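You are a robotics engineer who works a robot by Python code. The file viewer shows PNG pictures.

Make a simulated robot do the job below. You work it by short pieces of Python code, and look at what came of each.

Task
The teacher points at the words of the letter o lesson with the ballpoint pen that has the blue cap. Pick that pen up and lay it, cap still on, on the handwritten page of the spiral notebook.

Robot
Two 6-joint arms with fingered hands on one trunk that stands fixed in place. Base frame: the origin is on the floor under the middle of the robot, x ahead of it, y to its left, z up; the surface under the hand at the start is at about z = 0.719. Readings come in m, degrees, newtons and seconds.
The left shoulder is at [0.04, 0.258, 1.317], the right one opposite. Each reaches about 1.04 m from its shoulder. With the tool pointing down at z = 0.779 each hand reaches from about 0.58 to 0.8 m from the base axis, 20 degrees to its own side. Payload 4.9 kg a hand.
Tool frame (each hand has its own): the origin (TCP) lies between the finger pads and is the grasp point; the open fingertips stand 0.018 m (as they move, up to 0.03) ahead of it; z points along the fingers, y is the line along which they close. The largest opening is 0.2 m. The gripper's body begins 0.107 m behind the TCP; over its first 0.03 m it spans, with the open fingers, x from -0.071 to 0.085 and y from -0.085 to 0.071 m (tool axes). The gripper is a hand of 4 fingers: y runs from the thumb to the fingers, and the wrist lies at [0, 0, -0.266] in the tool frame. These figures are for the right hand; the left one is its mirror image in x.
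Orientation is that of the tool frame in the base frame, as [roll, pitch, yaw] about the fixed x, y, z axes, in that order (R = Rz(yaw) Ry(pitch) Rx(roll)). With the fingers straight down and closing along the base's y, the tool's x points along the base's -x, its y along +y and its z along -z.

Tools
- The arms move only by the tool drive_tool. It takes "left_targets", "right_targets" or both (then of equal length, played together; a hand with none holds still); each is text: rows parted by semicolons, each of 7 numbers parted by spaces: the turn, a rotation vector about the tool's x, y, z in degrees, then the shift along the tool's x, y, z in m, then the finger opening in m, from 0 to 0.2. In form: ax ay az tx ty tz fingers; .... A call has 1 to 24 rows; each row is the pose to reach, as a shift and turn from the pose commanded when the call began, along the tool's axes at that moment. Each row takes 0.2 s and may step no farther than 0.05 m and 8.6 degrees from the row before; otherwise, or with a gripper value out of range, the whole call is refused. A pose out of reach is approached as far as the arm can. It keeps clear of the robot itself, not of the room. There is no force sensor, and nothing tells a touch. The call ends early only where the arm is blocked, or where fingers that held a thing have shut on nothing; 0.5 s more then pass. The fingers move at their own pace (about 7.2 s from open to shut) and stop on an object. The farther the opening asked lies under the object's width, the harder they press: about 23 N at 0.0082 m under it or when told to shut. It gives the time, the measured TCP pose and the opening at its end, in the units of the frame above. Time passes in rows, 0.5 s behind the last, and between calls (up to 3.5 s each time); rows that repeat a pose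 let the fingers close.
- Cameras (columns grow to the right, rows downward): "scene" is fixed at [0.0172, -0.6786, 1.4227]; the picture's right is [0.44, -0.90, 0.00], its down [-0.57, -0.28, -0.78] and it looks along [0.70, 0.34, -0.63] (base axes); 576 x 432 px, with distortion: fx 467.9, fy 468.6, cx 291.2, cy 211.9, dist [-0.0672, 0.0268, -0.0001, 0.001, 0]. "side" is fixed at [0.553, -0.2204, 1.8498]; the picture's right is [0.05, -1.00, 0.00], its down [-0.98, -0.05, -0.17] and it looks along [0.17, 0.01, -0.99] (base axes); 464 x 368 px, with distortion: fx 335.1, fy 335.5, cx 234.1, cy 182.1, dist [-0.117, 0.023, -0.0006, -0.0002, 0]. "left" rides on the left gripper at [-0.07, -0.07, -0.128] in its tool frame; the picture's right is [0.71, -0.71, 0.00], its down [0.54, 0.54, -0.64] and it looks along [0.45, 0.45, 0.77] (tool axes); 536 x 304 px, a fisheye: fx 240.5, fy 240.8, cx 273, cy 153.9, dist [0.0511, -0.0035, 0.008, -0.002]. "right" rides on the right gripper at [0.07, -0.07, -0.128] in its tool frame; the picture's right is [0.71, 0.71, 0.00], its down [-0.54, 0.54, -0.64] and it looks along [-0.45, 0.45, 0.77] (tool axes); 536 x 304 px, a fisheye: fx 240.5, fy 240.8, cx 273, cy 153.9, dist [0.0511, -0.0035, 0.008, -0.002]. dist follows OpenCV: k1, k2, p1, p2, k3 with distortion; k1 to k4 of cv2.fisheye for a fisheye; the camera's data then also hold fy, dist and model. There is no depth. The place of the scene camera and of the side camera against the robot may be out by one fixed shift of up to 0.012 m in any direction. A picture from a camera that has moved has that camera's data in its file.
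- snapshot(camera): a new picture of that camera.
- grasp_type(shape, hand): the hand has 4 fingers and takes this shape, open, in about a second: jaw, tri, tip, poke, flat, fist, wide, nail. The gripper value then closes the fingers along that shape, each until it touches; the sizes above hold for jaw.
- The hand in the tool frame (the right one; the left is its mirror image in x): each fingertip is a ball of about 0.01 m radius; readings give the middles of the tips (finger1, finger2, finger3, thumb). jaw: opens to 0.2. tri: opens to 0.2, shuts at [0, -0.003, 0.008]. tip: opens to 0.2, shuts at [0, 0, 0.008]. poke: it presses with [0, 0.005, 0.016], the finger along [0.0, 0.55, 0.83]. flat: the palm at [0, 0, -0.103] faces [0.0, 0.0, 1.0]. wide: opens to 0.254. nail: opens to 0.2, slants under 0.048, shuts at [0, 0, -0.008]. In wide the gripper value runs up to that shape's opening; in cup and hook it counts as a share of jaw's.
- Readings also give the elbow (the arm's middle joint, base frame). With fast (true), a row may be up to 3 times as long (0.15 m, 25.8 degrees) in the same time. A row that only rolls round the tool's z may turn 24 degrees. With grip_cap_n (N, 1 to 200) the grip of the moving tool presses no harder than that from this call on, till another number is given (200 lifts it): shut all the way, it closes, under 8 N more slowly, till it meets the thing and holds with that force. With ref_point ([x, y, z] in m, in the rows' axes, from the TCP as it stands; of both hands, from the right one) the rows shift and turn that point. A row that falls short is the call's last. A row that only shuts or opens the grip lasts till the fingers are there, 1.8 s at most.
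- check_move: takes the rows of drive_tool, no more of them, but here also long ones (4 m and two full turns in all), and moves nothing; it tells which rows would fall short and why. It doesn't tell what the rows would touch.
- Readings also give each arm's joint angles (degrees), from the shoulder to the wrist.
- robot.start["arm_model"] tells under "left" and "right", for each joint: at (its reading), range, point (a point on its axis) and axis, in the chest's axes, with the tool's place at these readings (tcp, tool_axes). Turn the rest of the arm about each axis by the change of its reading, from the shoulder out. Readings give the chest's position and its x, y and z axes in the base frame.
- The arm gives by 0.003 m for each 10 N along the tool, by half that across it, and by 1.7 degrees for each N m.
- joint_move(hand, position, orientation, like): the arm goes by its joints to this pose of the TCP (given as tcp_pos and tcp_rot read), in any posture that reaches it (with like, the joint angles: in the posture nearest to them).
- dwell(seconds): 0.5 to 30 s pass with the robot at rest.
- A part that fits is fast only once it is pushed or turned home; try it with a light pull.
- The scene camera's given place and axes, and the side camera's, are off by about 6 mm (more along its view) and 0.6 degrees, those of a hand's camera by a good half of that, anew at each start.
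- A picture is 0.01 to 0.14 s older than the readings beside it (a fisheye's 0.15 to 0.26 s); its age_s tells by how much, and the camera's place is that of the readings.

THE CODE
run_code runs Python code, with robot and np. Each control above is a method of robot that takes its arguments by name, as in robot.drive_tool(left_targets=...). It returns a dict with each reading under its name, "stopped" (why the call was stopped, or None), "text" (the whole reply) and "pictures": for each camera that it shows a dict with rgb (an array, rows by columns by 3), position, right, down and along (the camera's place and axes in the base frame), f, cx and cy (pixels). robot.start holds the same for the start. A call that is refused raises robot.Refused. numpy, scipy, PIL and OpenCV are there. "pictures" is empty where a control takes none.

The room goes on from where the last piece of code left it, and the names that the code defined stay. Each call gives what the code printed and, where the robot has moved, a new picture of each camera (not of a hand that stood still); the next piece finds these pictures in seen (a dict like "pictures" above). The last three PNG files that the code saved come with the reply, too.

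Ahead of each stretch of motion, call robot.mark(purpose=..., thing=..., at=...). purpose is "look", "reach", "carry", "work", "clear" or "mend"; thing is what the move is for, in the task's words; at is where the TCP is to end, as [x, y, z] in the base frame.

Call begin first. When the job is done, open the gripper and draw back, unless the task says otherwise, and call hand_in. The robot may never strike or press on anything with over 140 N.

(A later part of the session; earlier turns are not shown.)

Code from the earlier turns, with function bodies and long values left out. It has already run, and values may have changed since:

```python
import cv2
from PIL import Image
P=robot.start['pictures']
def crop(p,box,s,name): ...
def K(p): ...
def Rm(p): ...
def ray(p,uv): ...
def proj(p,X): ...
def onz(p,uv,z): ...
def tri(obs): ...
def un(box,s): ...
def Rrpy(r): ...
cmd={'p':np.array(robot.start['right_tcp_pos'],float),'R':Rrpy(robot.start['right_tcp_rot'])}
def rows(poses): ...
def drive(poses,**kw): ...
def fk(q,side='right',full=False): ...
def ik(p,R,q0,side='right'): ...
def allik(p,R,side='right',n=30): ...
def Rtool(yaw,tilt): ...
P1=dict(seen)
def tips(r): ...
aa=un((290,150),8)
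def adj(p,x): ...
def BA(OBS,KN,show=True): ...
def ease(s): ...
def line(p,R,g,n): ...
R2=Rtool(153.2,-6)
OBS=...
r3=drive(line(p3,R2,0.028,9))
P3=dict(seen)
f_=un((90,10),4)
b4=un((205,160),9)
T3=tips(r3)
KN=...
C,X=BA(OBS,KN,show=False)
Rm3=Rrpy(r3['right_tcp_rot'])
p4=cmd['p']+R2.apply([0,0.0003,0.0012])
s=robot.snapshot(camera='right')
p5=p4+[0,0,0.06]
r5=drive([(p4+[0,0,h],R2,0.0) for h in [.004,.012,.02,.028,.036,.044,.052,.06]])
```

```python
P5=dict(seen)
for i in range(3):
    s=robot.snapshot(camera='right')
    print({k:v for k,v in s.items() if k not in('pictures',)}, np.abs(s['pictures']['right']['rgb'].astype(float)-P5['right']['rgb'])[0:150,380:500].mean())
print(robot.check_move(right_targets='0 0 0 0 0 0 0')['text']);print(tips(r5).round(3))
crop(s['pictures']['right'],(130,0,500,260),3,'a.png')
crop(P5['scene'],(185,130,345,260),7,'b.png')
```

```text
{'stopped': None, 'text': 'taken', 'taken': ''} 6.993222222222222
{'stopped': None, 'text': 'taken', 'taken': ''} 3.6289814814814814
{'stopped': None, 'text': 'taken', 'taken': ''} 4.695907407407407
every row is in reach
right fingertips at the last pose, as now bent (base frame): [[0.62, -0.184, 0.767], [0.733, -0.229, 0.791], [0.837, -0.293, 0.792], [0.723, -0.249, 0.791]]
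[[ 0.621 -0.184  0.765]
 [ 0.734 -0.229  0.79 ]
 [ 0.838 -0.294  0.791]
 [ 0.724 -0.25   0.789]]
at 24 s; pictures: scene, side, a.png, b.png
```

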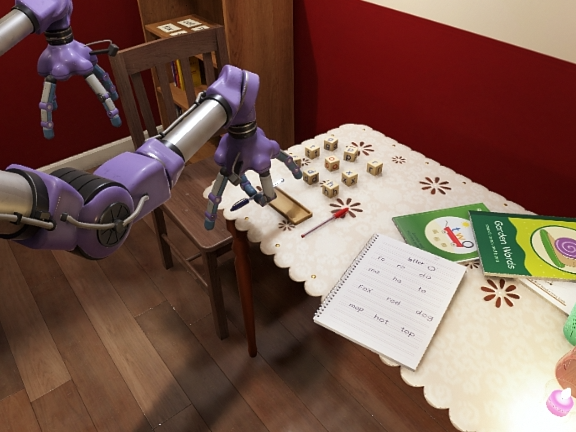

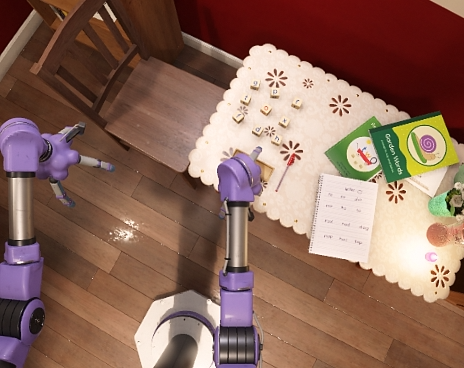

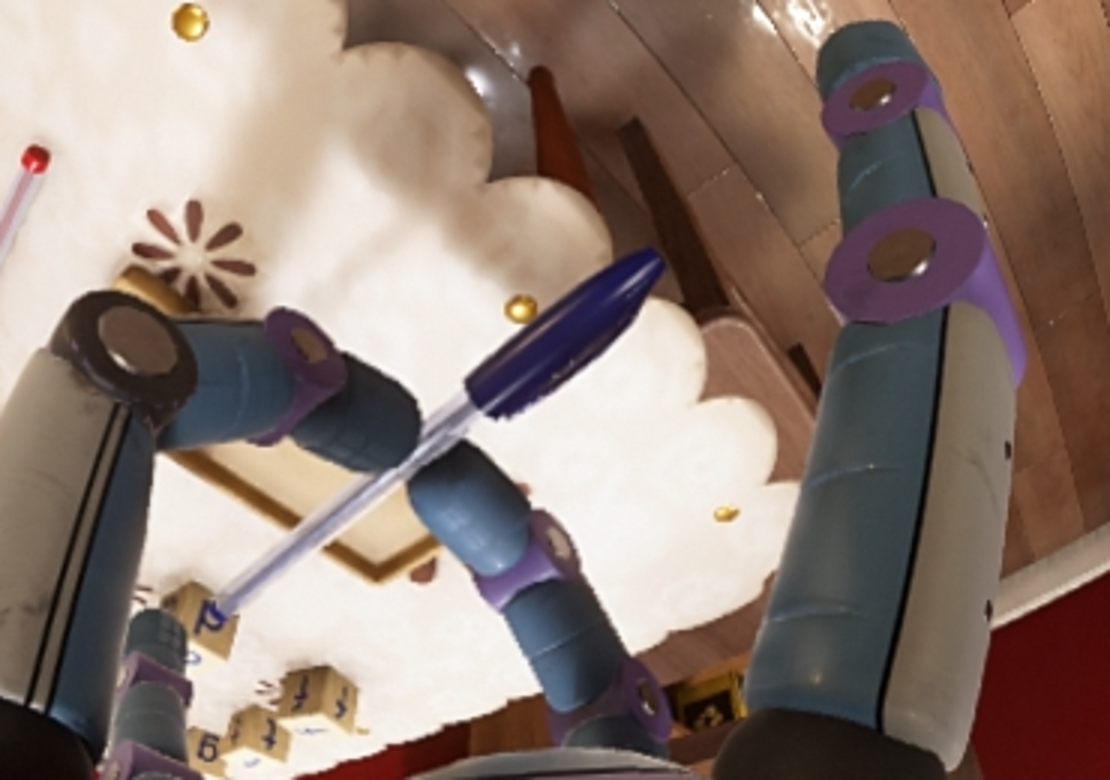

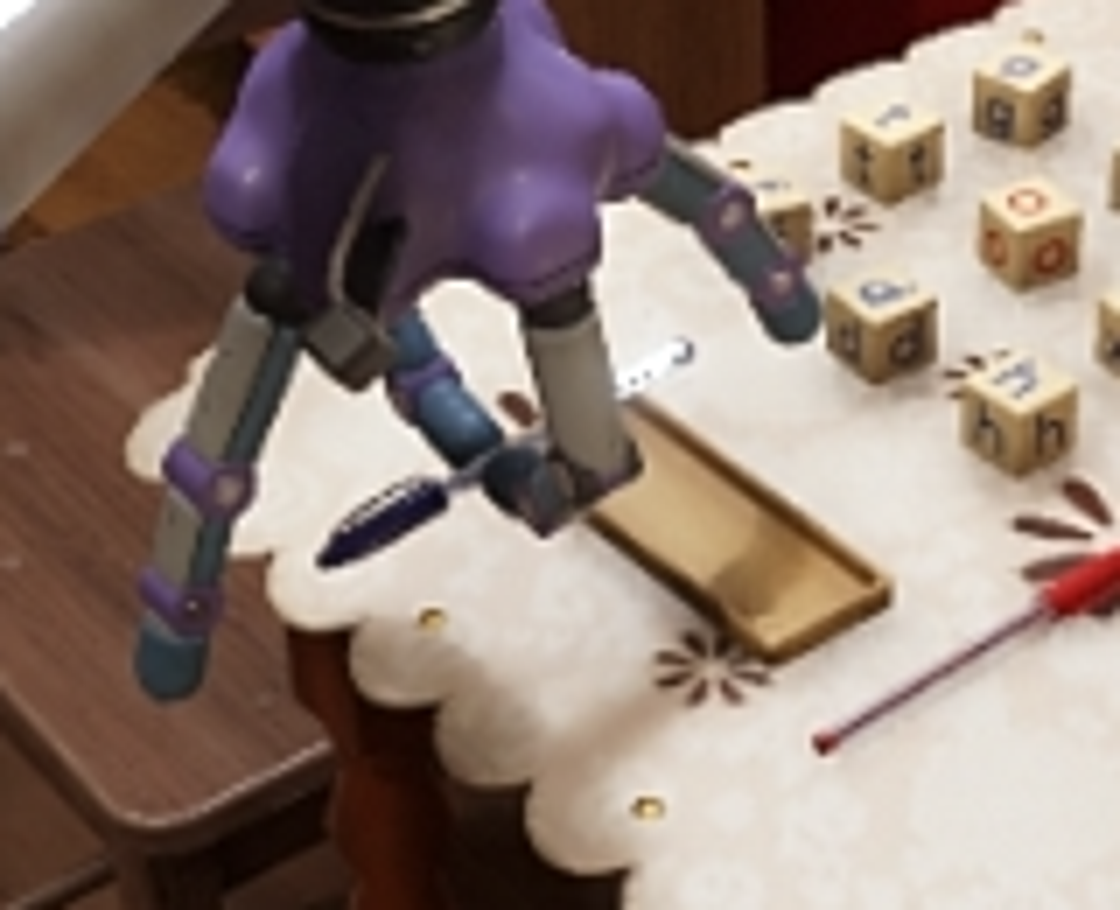

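```python
R6=Rtool(161,-8)
p6=np.array([0.595,-0.585,0.778])
n=20
L=[(p+np.array([0,0,0.025*np.sin(np.pi*ease((i+1)/n))]),R,g) for i,(p,R,g) in enumerate(line(p6,R6,0.0,n))]
ck=robot.check_move(right_targets=rows(L+[(p6-[0,0,0.045],R6,0.0)]))['text'];print(ck)
if ck.startswith('every row'):
    robot.mark(purpose='carry',thing='ballpoint pen with the blue cap',at=[float(x) for x in p6])
    r6=drive(L)
```

```text
every row is in reach
right fingertips at the last pose, as now bent (base frame): [[0.48, -0.545, 0.713], [0.598, -0.574, 0.741], [0.709, -0.624, 0.747], [0.59, -0.596, 0.741]]
stopped None
time_s: 28.7
right_tcp_pos: [0.5937, -0.5854, 0.7778]
right_tcp_rot: [-180.0, 7.9, 160.9]
right_finger_gap: 0.003
right_shape: nail
right_fingertips: [[0.1201, -0.0002, 0.0037], [0.0004, 0.0108, -0.0068], [-0.1215, -0.0002, 0.0036], [-0.0005, -0.0108, -0.0087]]
right_joint angles: [19.8, 35.9, 0.0, 70.3, 64.9, -103.6, -49.8]
right_elbow: [0.1729, -0.4796, 1.042]
right joints allow a turn about the tool's z of: [220.0, -120.0]
chest position: [-0.0013, 0.0002, 1.3155]
chest axes: [[1.0, 0.0, 0.0], [0.0, 1.0, 0.0], [0.0, 0.0, 1.0]]
at 29 s; pictures: scene, right, side
```

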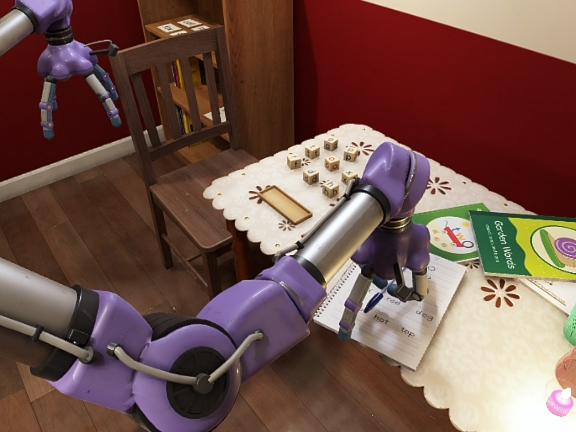

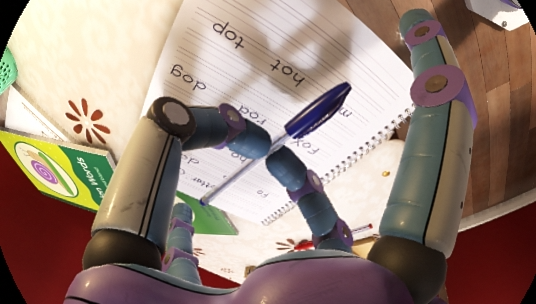

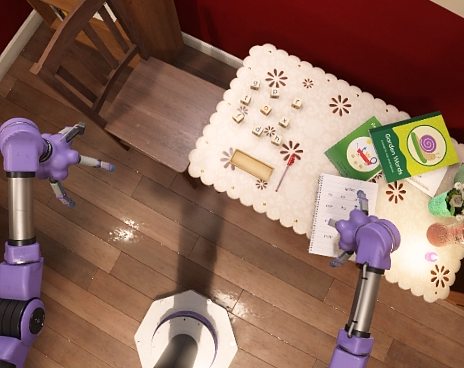

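```python
P6=dict(seen)
crop(P6['right'],(140,0,440,240),4,'a.png')
crop(P6['scene'],(300,240,460,380),7,'b.png')
for k in ['top','hot','dog','fo','TL','BL','captip']: print(k,X[k].round(4),((proj(adj(P6['right'],C['right']),X[k])[0]-[140,0]+.5)*4-.5).round())
# rectified views of the page
def rect(p,g,z0,sl=(0,0),x0=0.47,x1=0.80,y0=-0.73,y1=-0.40,res=0.0006):
    xs=np.arange(x1,x0,-res);ys=np.arange(y1,y0,-res);XX,YY=np.meshgrid(xs,ys,indexing='ij')
    W=np.stack([XX,YY,z0+sl[0]*(XX-.635)+sl[1]*(YY+.588)],-1).reshape(-1,3)
    u=proj(adj(p,C[g]),W).reshape(*XX.shape,2).astype(np.float32)
    return cv2.remap(p['rgb'],u[...,0],u[...,1],cv2.INTER_CUBIC)
ks=['BL','BR','TL','TR','dog','fo','fox','ho','hot','mop','ro','rod','top']
A=np.array([[1,X[k][0]-.635,X[k][1]+.588] for k in ks]);pl=np.linalg.lstsq(A,[X[k][2] for k in ks],rcond=None)[0];print(pl)
ims=[rect(p,g,pl[0],pl[1:]) for p,g in [(P1['scene'],'scene'),(P1['side'],'side'),(P['right'],'right'),(P6['right'],'right')]]
Image.fromarray(np.vstack([np.hstack(ims[:2]),np.hstack(ims[2:])])).save('c.png')
```

```text
top [ 0.5563 -0.6383  0.7311] [365. 149.]
hot [ 0.5636 -0.5871  0.7314] [604. 301.]
dog [ 0.6038 -0.6566  0.7343] [199. 327.]
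fo [ 0.7102 -0.541   0.7349] [501. 781.]
TL [ 0.7813 -0.5066  0.7358] [506. 907.]
BL [ 0.5161 -0.4728  0.7282] [1181.  389.]
captip [ 0.6696 -0.2087  0.7252] [1231.  933.]
[ 0.73377569  0.02998586 -0.01375845]
at 29 s; pictures: a.png, b.png, c.png
```

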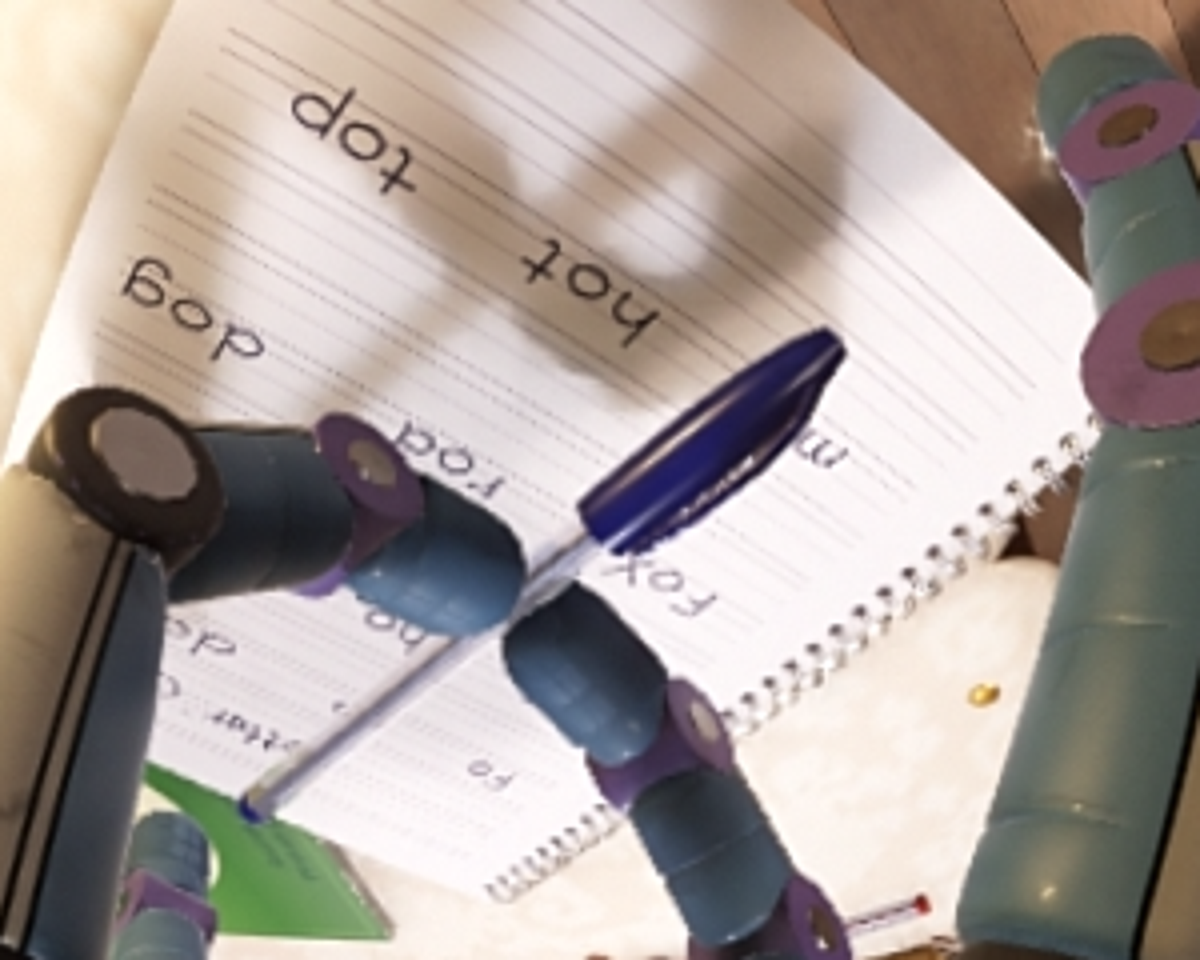

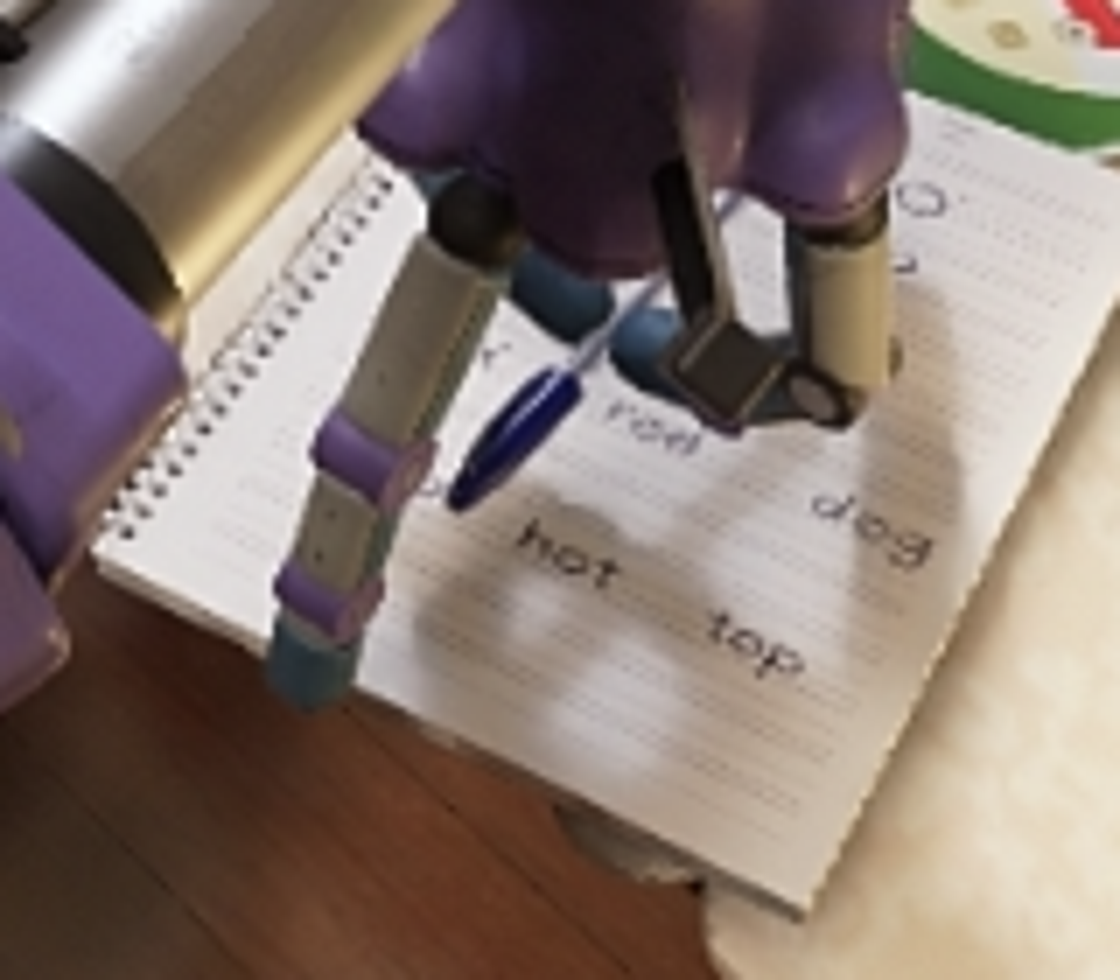

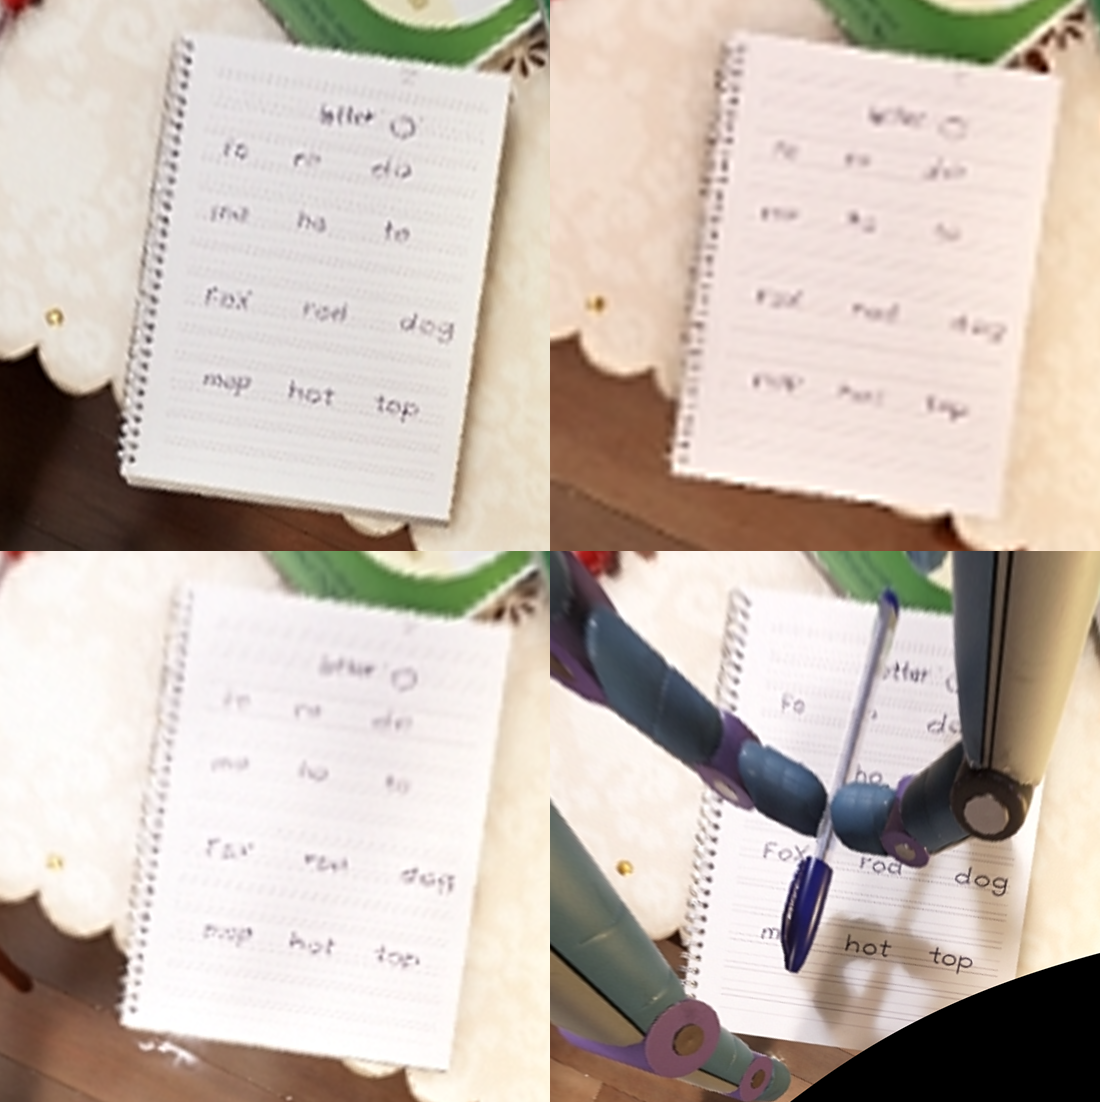

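```python
g_=un((140,0),4); b6=un((300,240),7); T6=tips(r6); bb=un((300,220),6); cc=un((160,20),6)
for k,uv in {'top':(360,143),'hot':(591,288),'dog':(189,315),'fo':(492,775),'rod':(450,460),'fox':(664,585),'pin5':(984,694),'redtail':(920,905)}.items():
    OBS.append((k,'right',P6['right'],g_(*uv),1.2))
OBS+=[('pin5','side',P['side'],aa(48,567),.5),('pin5','scene',P['scene'],bb(81,340),.5),('pin5','right',P['right'],cc(928,603),.5)]
KN+=[(T6[0],'scene',P['scene'],b6(310,670),1.),(T6[1],'scene',P['scene'],b6(579,308),1.),(T6[3],'scene',P['scene'],b6(645,345),1.)]
C,X=BA(OBS,KN,show=False)
print({g:(C[g][:3].round(4),np.degrees(C[g][3:]).round(2)) for g in C})
for k in ks+['pin5','flower']: print(k,X[k].round(4))
A=np.array([[1,X[k][0]-.635,X[k][1]+.588] for k in ks]);pl=np.linalg.lstsq(A,[X[k][2] for k in ks],rcond=None)[0];print(pl)
for k,n,p,uv,s in OBS:
    if p is P6['right']: print(k,(proj(adj(p,C[n]),X[k])[0]-uv).round(1))
for Y,n,p,uv,s in KN[-3:]: print(n,(proj(adj(p,C[n]),Y)[0]-uv).round(1))
pz=lambda x,y: pl[0]+pl[1]*(x-.635)+pl[2]*(y+.588)
print(T6.round(4),[round(t[2]-0.01-pz(*t[:2]),4) for t in T6])
print('edge',[onz(adj(P6['right'],C['right']),g_(*uv),0.729).round(4) for uv in [(790,2),(950,145),(1080,275)]])
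print('pen',tri([(adj(P6['right'],C['right']),g_(836,337)),(adj(P6['scene'],C['scene']),b6(456,503))]))
```

```text
{'side': (array([0.0059, 0.009 , 0.0124]), array([ 0.02,  0.08, -0.05])), 'scene': (array([-0.0008,  0.0037, -0.0019]), array([-0.05, -0.01,  0.96])), 'right': (array([ 0.0034, -0.0012, -0.0018]), array([-0.12,  0.19, -0.01]))}
BL [ 0.5171 -0.4733  0.7247]
BR [ 0.4904 -0.6707  0.7253]
TL [ 0.7834 -0.5077  0.7332]
TR [ 0.7582 -0.7087  0.7347]
dog [ 0.6055 -0.6589  0.7304]
fo [ 0.7124 -0.5423  0.7316]
fox [ 0.6224 -0.5383  0.7295]
ho [ 0.6687 -0.5885  0.7312]
hot [ 0.5653 -0.5886  0.7266]
mop [ 0.5723 -0.537   0.727 ]
ro [ 0.705  -0.585   0.7346]
rod [ 0.6145 -0.5968  0.7296]
top [ 0.5578 -0.6399  0.7267]
pin5 [ 0.6193 -0.4301  0.7186]
flower [ 0.7391 -0.3105  0.7183]
[ 0.72985189  0.03511947 -0.00955577]
top [-0.1  0.1]
hot [0.7 1.1]
dog [1.3 1. ]
fo [1. 0.]
rod [0.8 0.9]
fox [0.7 0.6]
pin5 [1.  0.7]
redtail [ 1.1 -0.4]
scene [0.7 0.5]
scene [-0.   0.8]
scene [0.7 0.8]
[[ 0.4817 -0.5468  0.7576]
 [ 0.596  -0.5748  0.7845]
 [ 0.7078 -0.6251  0.7909]
 [ 0.5895 -0.5954  0.7865]] [np.float64(0.0236), np.float64(0.0461), np.float64(0.0482), np.float64(0.0482)]
edge [array([ 0.5006, -0.5867,  0.729 ]), array([ 0.5061, -0.5496,  0.729 ]), array([ 0.5111, -0.512 ,  0.729 ])]
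pen (array([ 0.5329, -0.5641,  0.773 ]), [np.float64(0.0004), np.float64(0.0004)])
at 29 s; pictures: none, as the robot has not moved
```

```python
p7=np.array([0.5945,-0.585,0.7325])
robot.mark(purpose='carry',thing='ballpoint pen with the blue cap',at=[float(x) for x in p7])
r7=drive(line(p7,R6,0.0,9))
s=robot.snapshot(camera='right');crop(s['pictures']['right'],(140,0,440,240),4,'a.png')
s=robot.snapshot(camera='scene');crop(s['pictures']['scene'],(300,240,460,380),7,'b.png')
```

```text
stopped None
time_s: 30.7
right_tcp_pos: [0.5952, -0.5841, 0.7333]
right_tcp_rot: [-180.0, 7.9, 160.9]
right_finger_gap: 0.0021
right_shape: nail
right_fingertips: [[0.1201, -0.0002, 0.0037], [0.0002, 0.0111, -0.0081], [-0.1215, -0.0002, 0.0036], [-0.0003, -0.0112, -0.0085]]
right_joint angles: [20.3, 33.3, 0.0, 64.4, 59.6, -96.7, -55.2]
right_elbow: [0.1793, -0.4633, 1.0362]
right joints allow a turn about the tool's z of: [220.0, -110.0]
chest position: [-0.0014, 0.0003, 1.3155]
chest axes: [[1.0, 0.0001, 0.0001], [-0.0001, 1.0, -0.0001], [-0.0001, 0.0001, 1.0]]
at 31 s; pictures: scene, right, side, a.png, b.png
```

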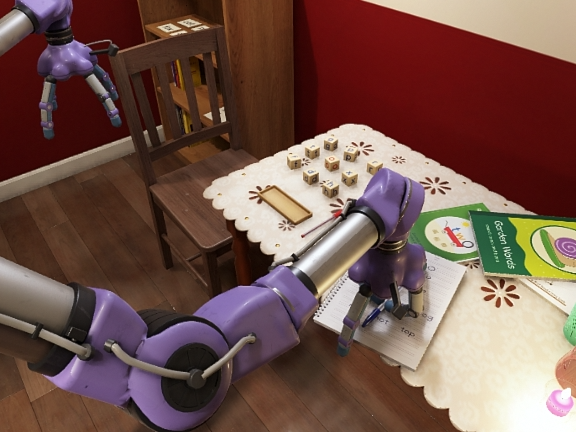

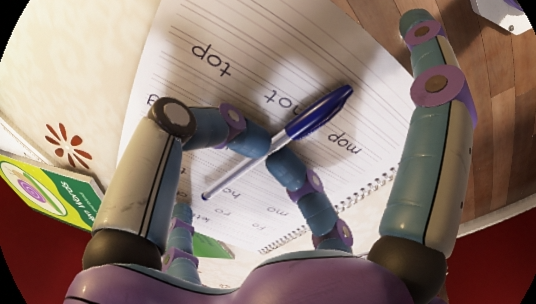

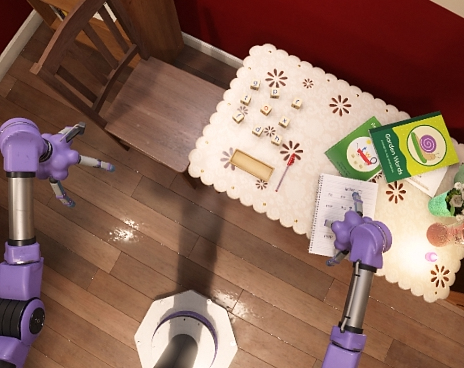

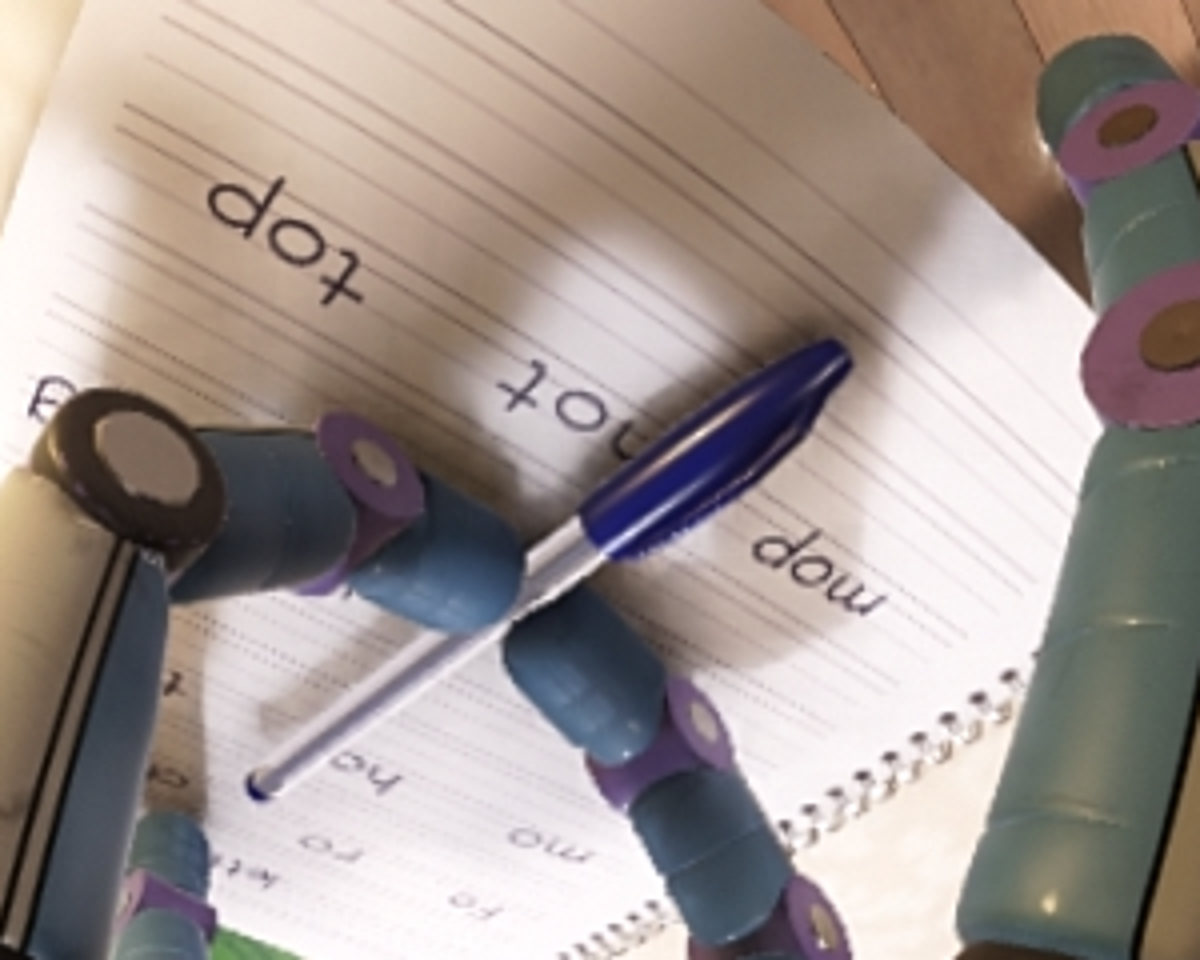

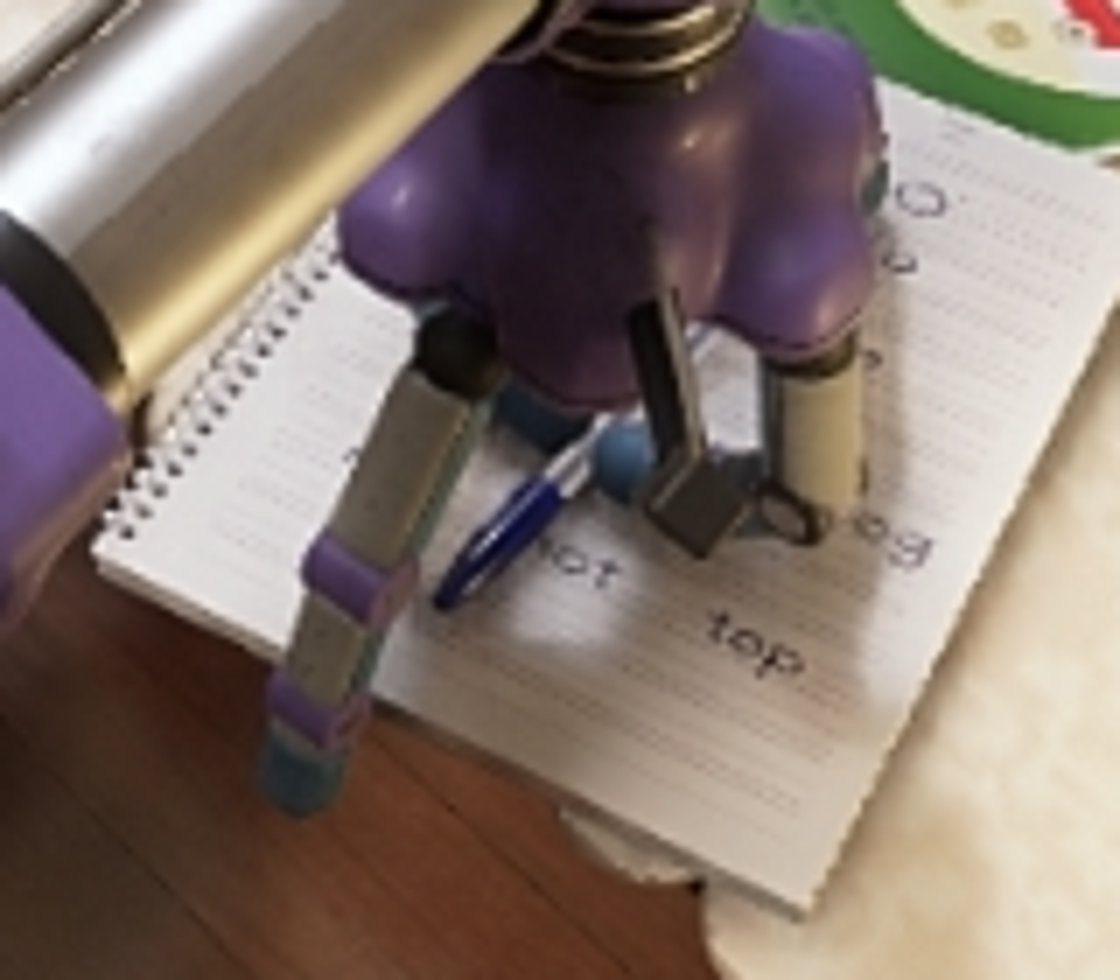

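```python
robot.mark(purpose='clear',thing='ballpoint pen with the blue cap',at=[float(x) for x in p7])
r8=drive([(p7,R6,0.03)])
s=robot.snapshot(camera='right');crop(s['pictures']['right'],(140,0,440,240),4,'a.png')
```

```text
stopped None
time_s: 32.5
right_tcp_pos: [0.5948, -0.5858, 0.733]
right_tcp_rot: [-179.9, 7.9, 160.9]
right_finger_gap: 0.0319
right_shape: nail
right_fingertips: [[0.1385, 0.0003, -0.0082], [0.0002, 0.0225, -0.0101], [-0.139, -0.0006, -0.0079], [-0.0004, -0.0248, -0.0092]]
right_joint angles: [20.3, 33.2, 0.0, 64.2, 59.4, -96.5, -55.4]
right_elbow: [0.1792, -0.4655, 1.0342]
right joints allow a turn about the tool's z of: [220.0, -110.0]
chest position: [-0.0013, 0.0002, 1.3155]
chest axes: [[1.0, 0.0, 0.0], [0.0, 1.0, 0.0], [0.0, 0.0, 1.0]]
at 32 s; pictures: scene, right, side, a.png
```

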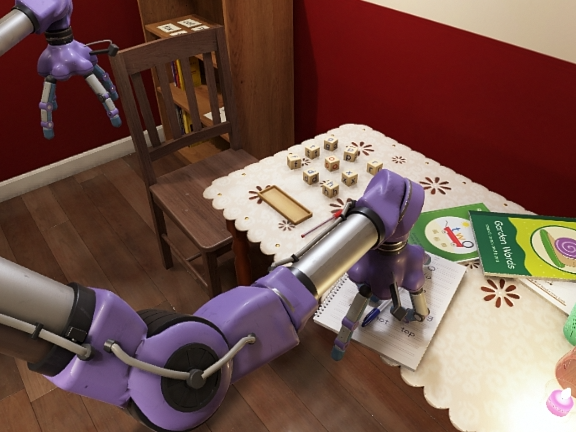

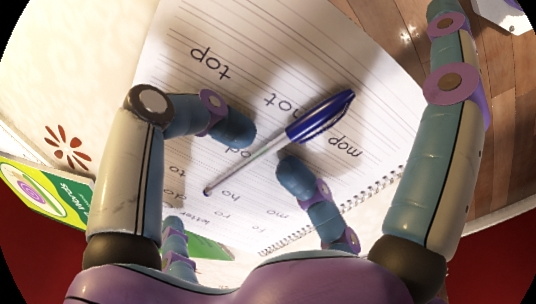

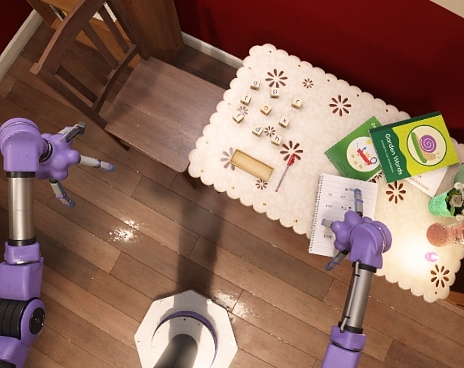

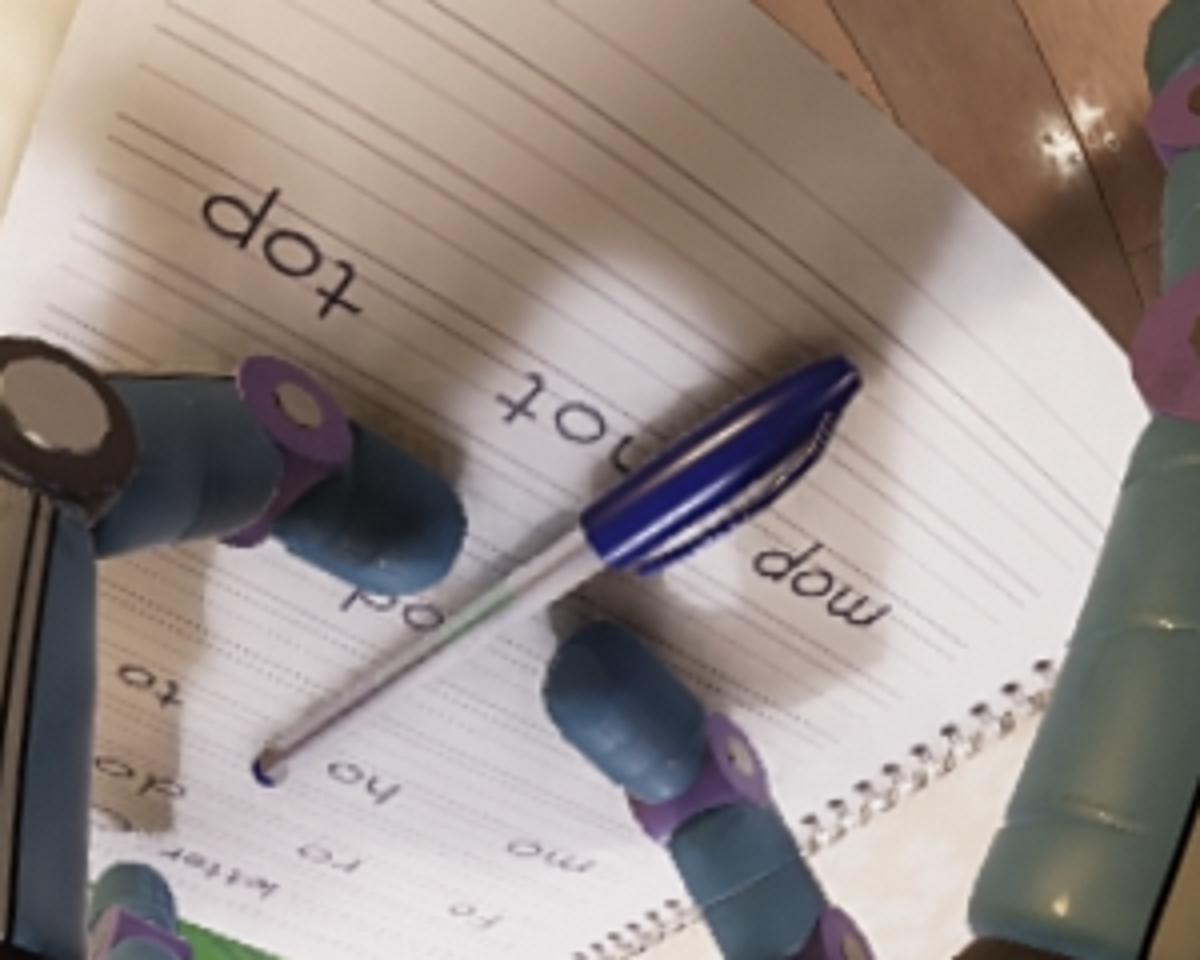

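```python
p9=np.array([0.585,-0.585,0.90])
L=[(p,R,0.03 if p[2]-p7[2]<0.015 else 0.10) for p,R,g in line(p9,R6,0.03,14)]
ck=robot.check_move(right_targets=rows(L))['text'];print(ck)
if ck.startswith('every row'):
    robot.mark(purpose='clear',thing='ballpoint pen with the blue cap',at=[float(x) for x in p9])
    r9=drive(L)
    P9={n:robot.snapshot(camera=n)['pictures'][n] for n in ['right','scene','side']}
    crop(P9['right'],(160,0,400,160),5,'a.png');crop(P9['scene'],(300,220,480,380),6,'b.png')
    Image.fromarray(np.vstack([np.hstack([P1['side']['rgb'][30:310,180:464],P9['side']['rgb'][30:310,180:464]])])).resize((1136,560),Image.BICUBIC).save('c.png')
```

```text
every row is in reach
right fingertips at the last pose, as now bent (base frame): [[0.453, -0.539, 0.889], [0.591, -0.564, 0.91], [0.715, -0.63, 0.927], [0.576, -0.608, 0.909]]
stopped None
time_s: 35.6
right_tcp_pos: [0.5849, -0.5852, 0.8999]
right_tcp_rot: [-179.9, 7.9, 160.9]
right_finger_gap: 0.0987
right_shape: nail
right_fingertips: [[0.1461, 0.0016, -0.0131], [0.0002, 0.0591, 0.0077], [-0.1462, 0.0008, -0.0134], [0.0005, -0.0591, 0.0075]]
right_joint angles: [20.5, 44.3, 0.0, 83.4, 82.5, -121.4, -34.4]
right_elbow: [0.1645, -0.5206, 1.0792]
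right joints allow a turn about the tool's z of: [200.0, -130.0]
chest position: [-0.0013, 0.0002, 1.3155]
chest axes: [[1.0, 0.0, 0.0], [0.0, 1.0, 0.0], [0.0, 0.0, 1.0]]
at 36 s; pictures: scene, right, side, a.png, b.png, c.png
```

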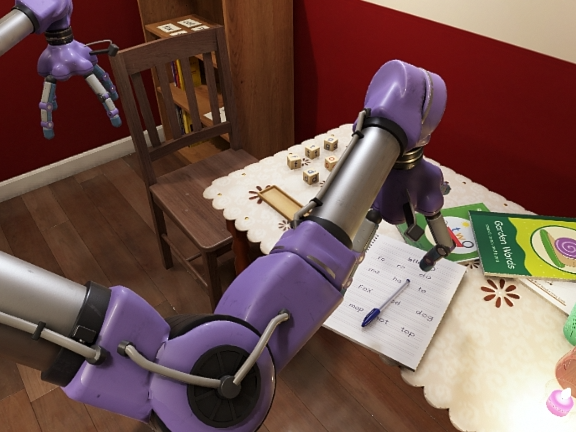

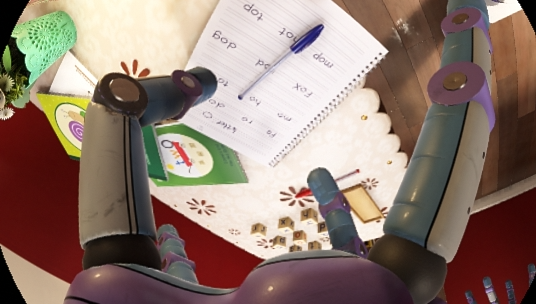

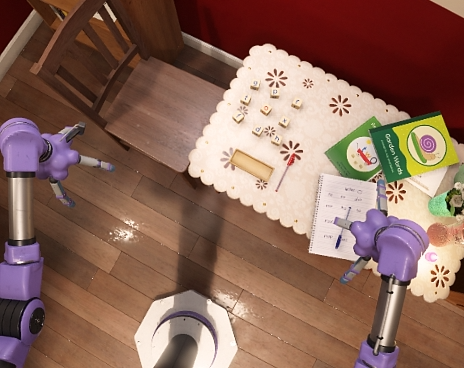

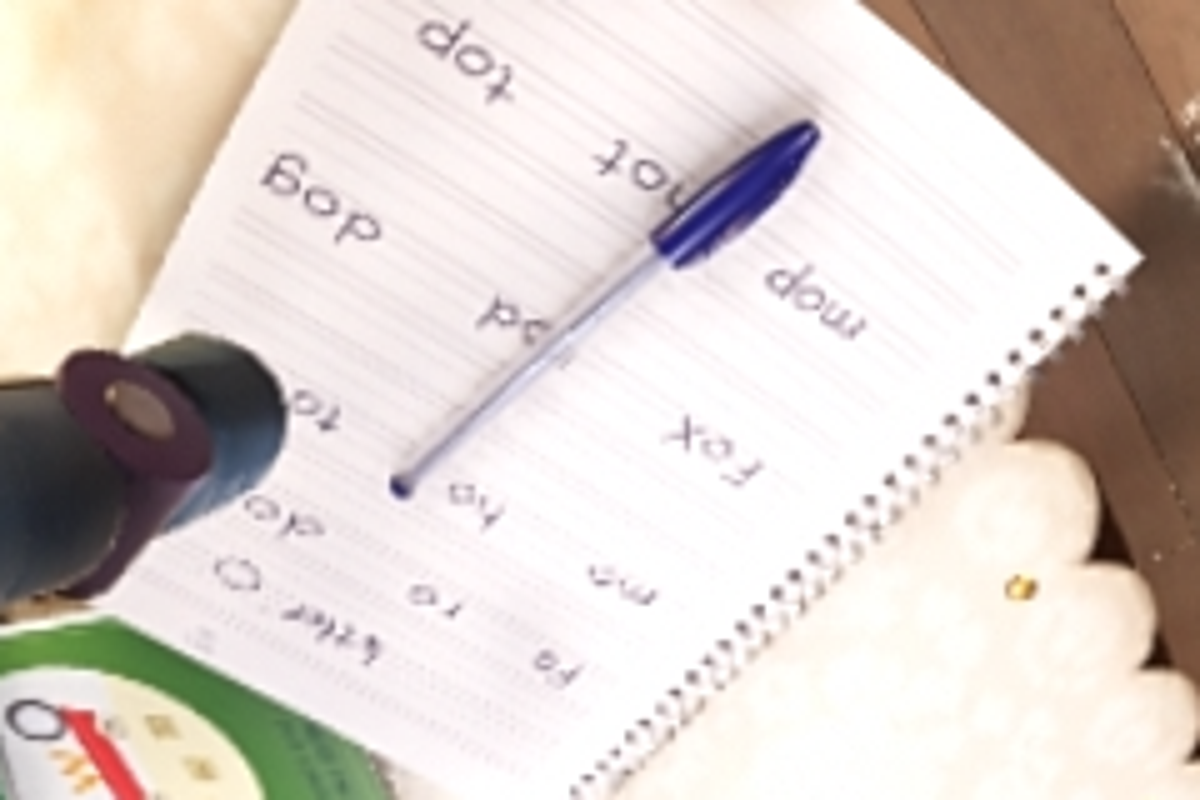

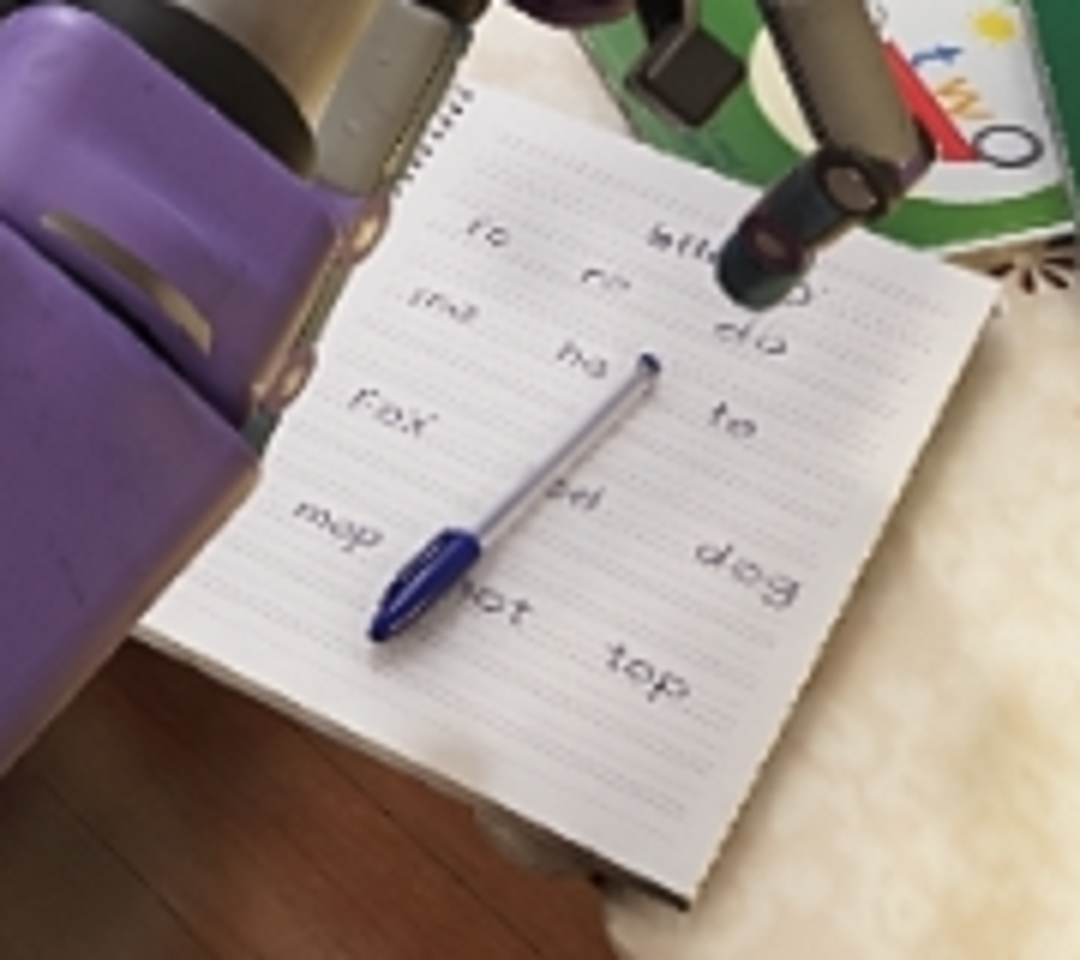

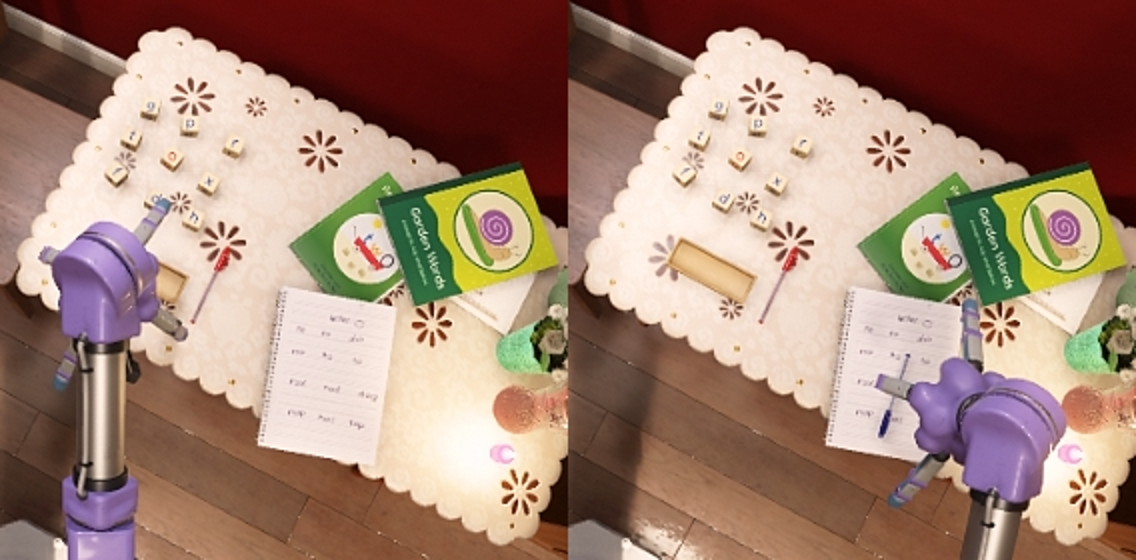

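Request:
hand_in()

```text
Handed in.
```

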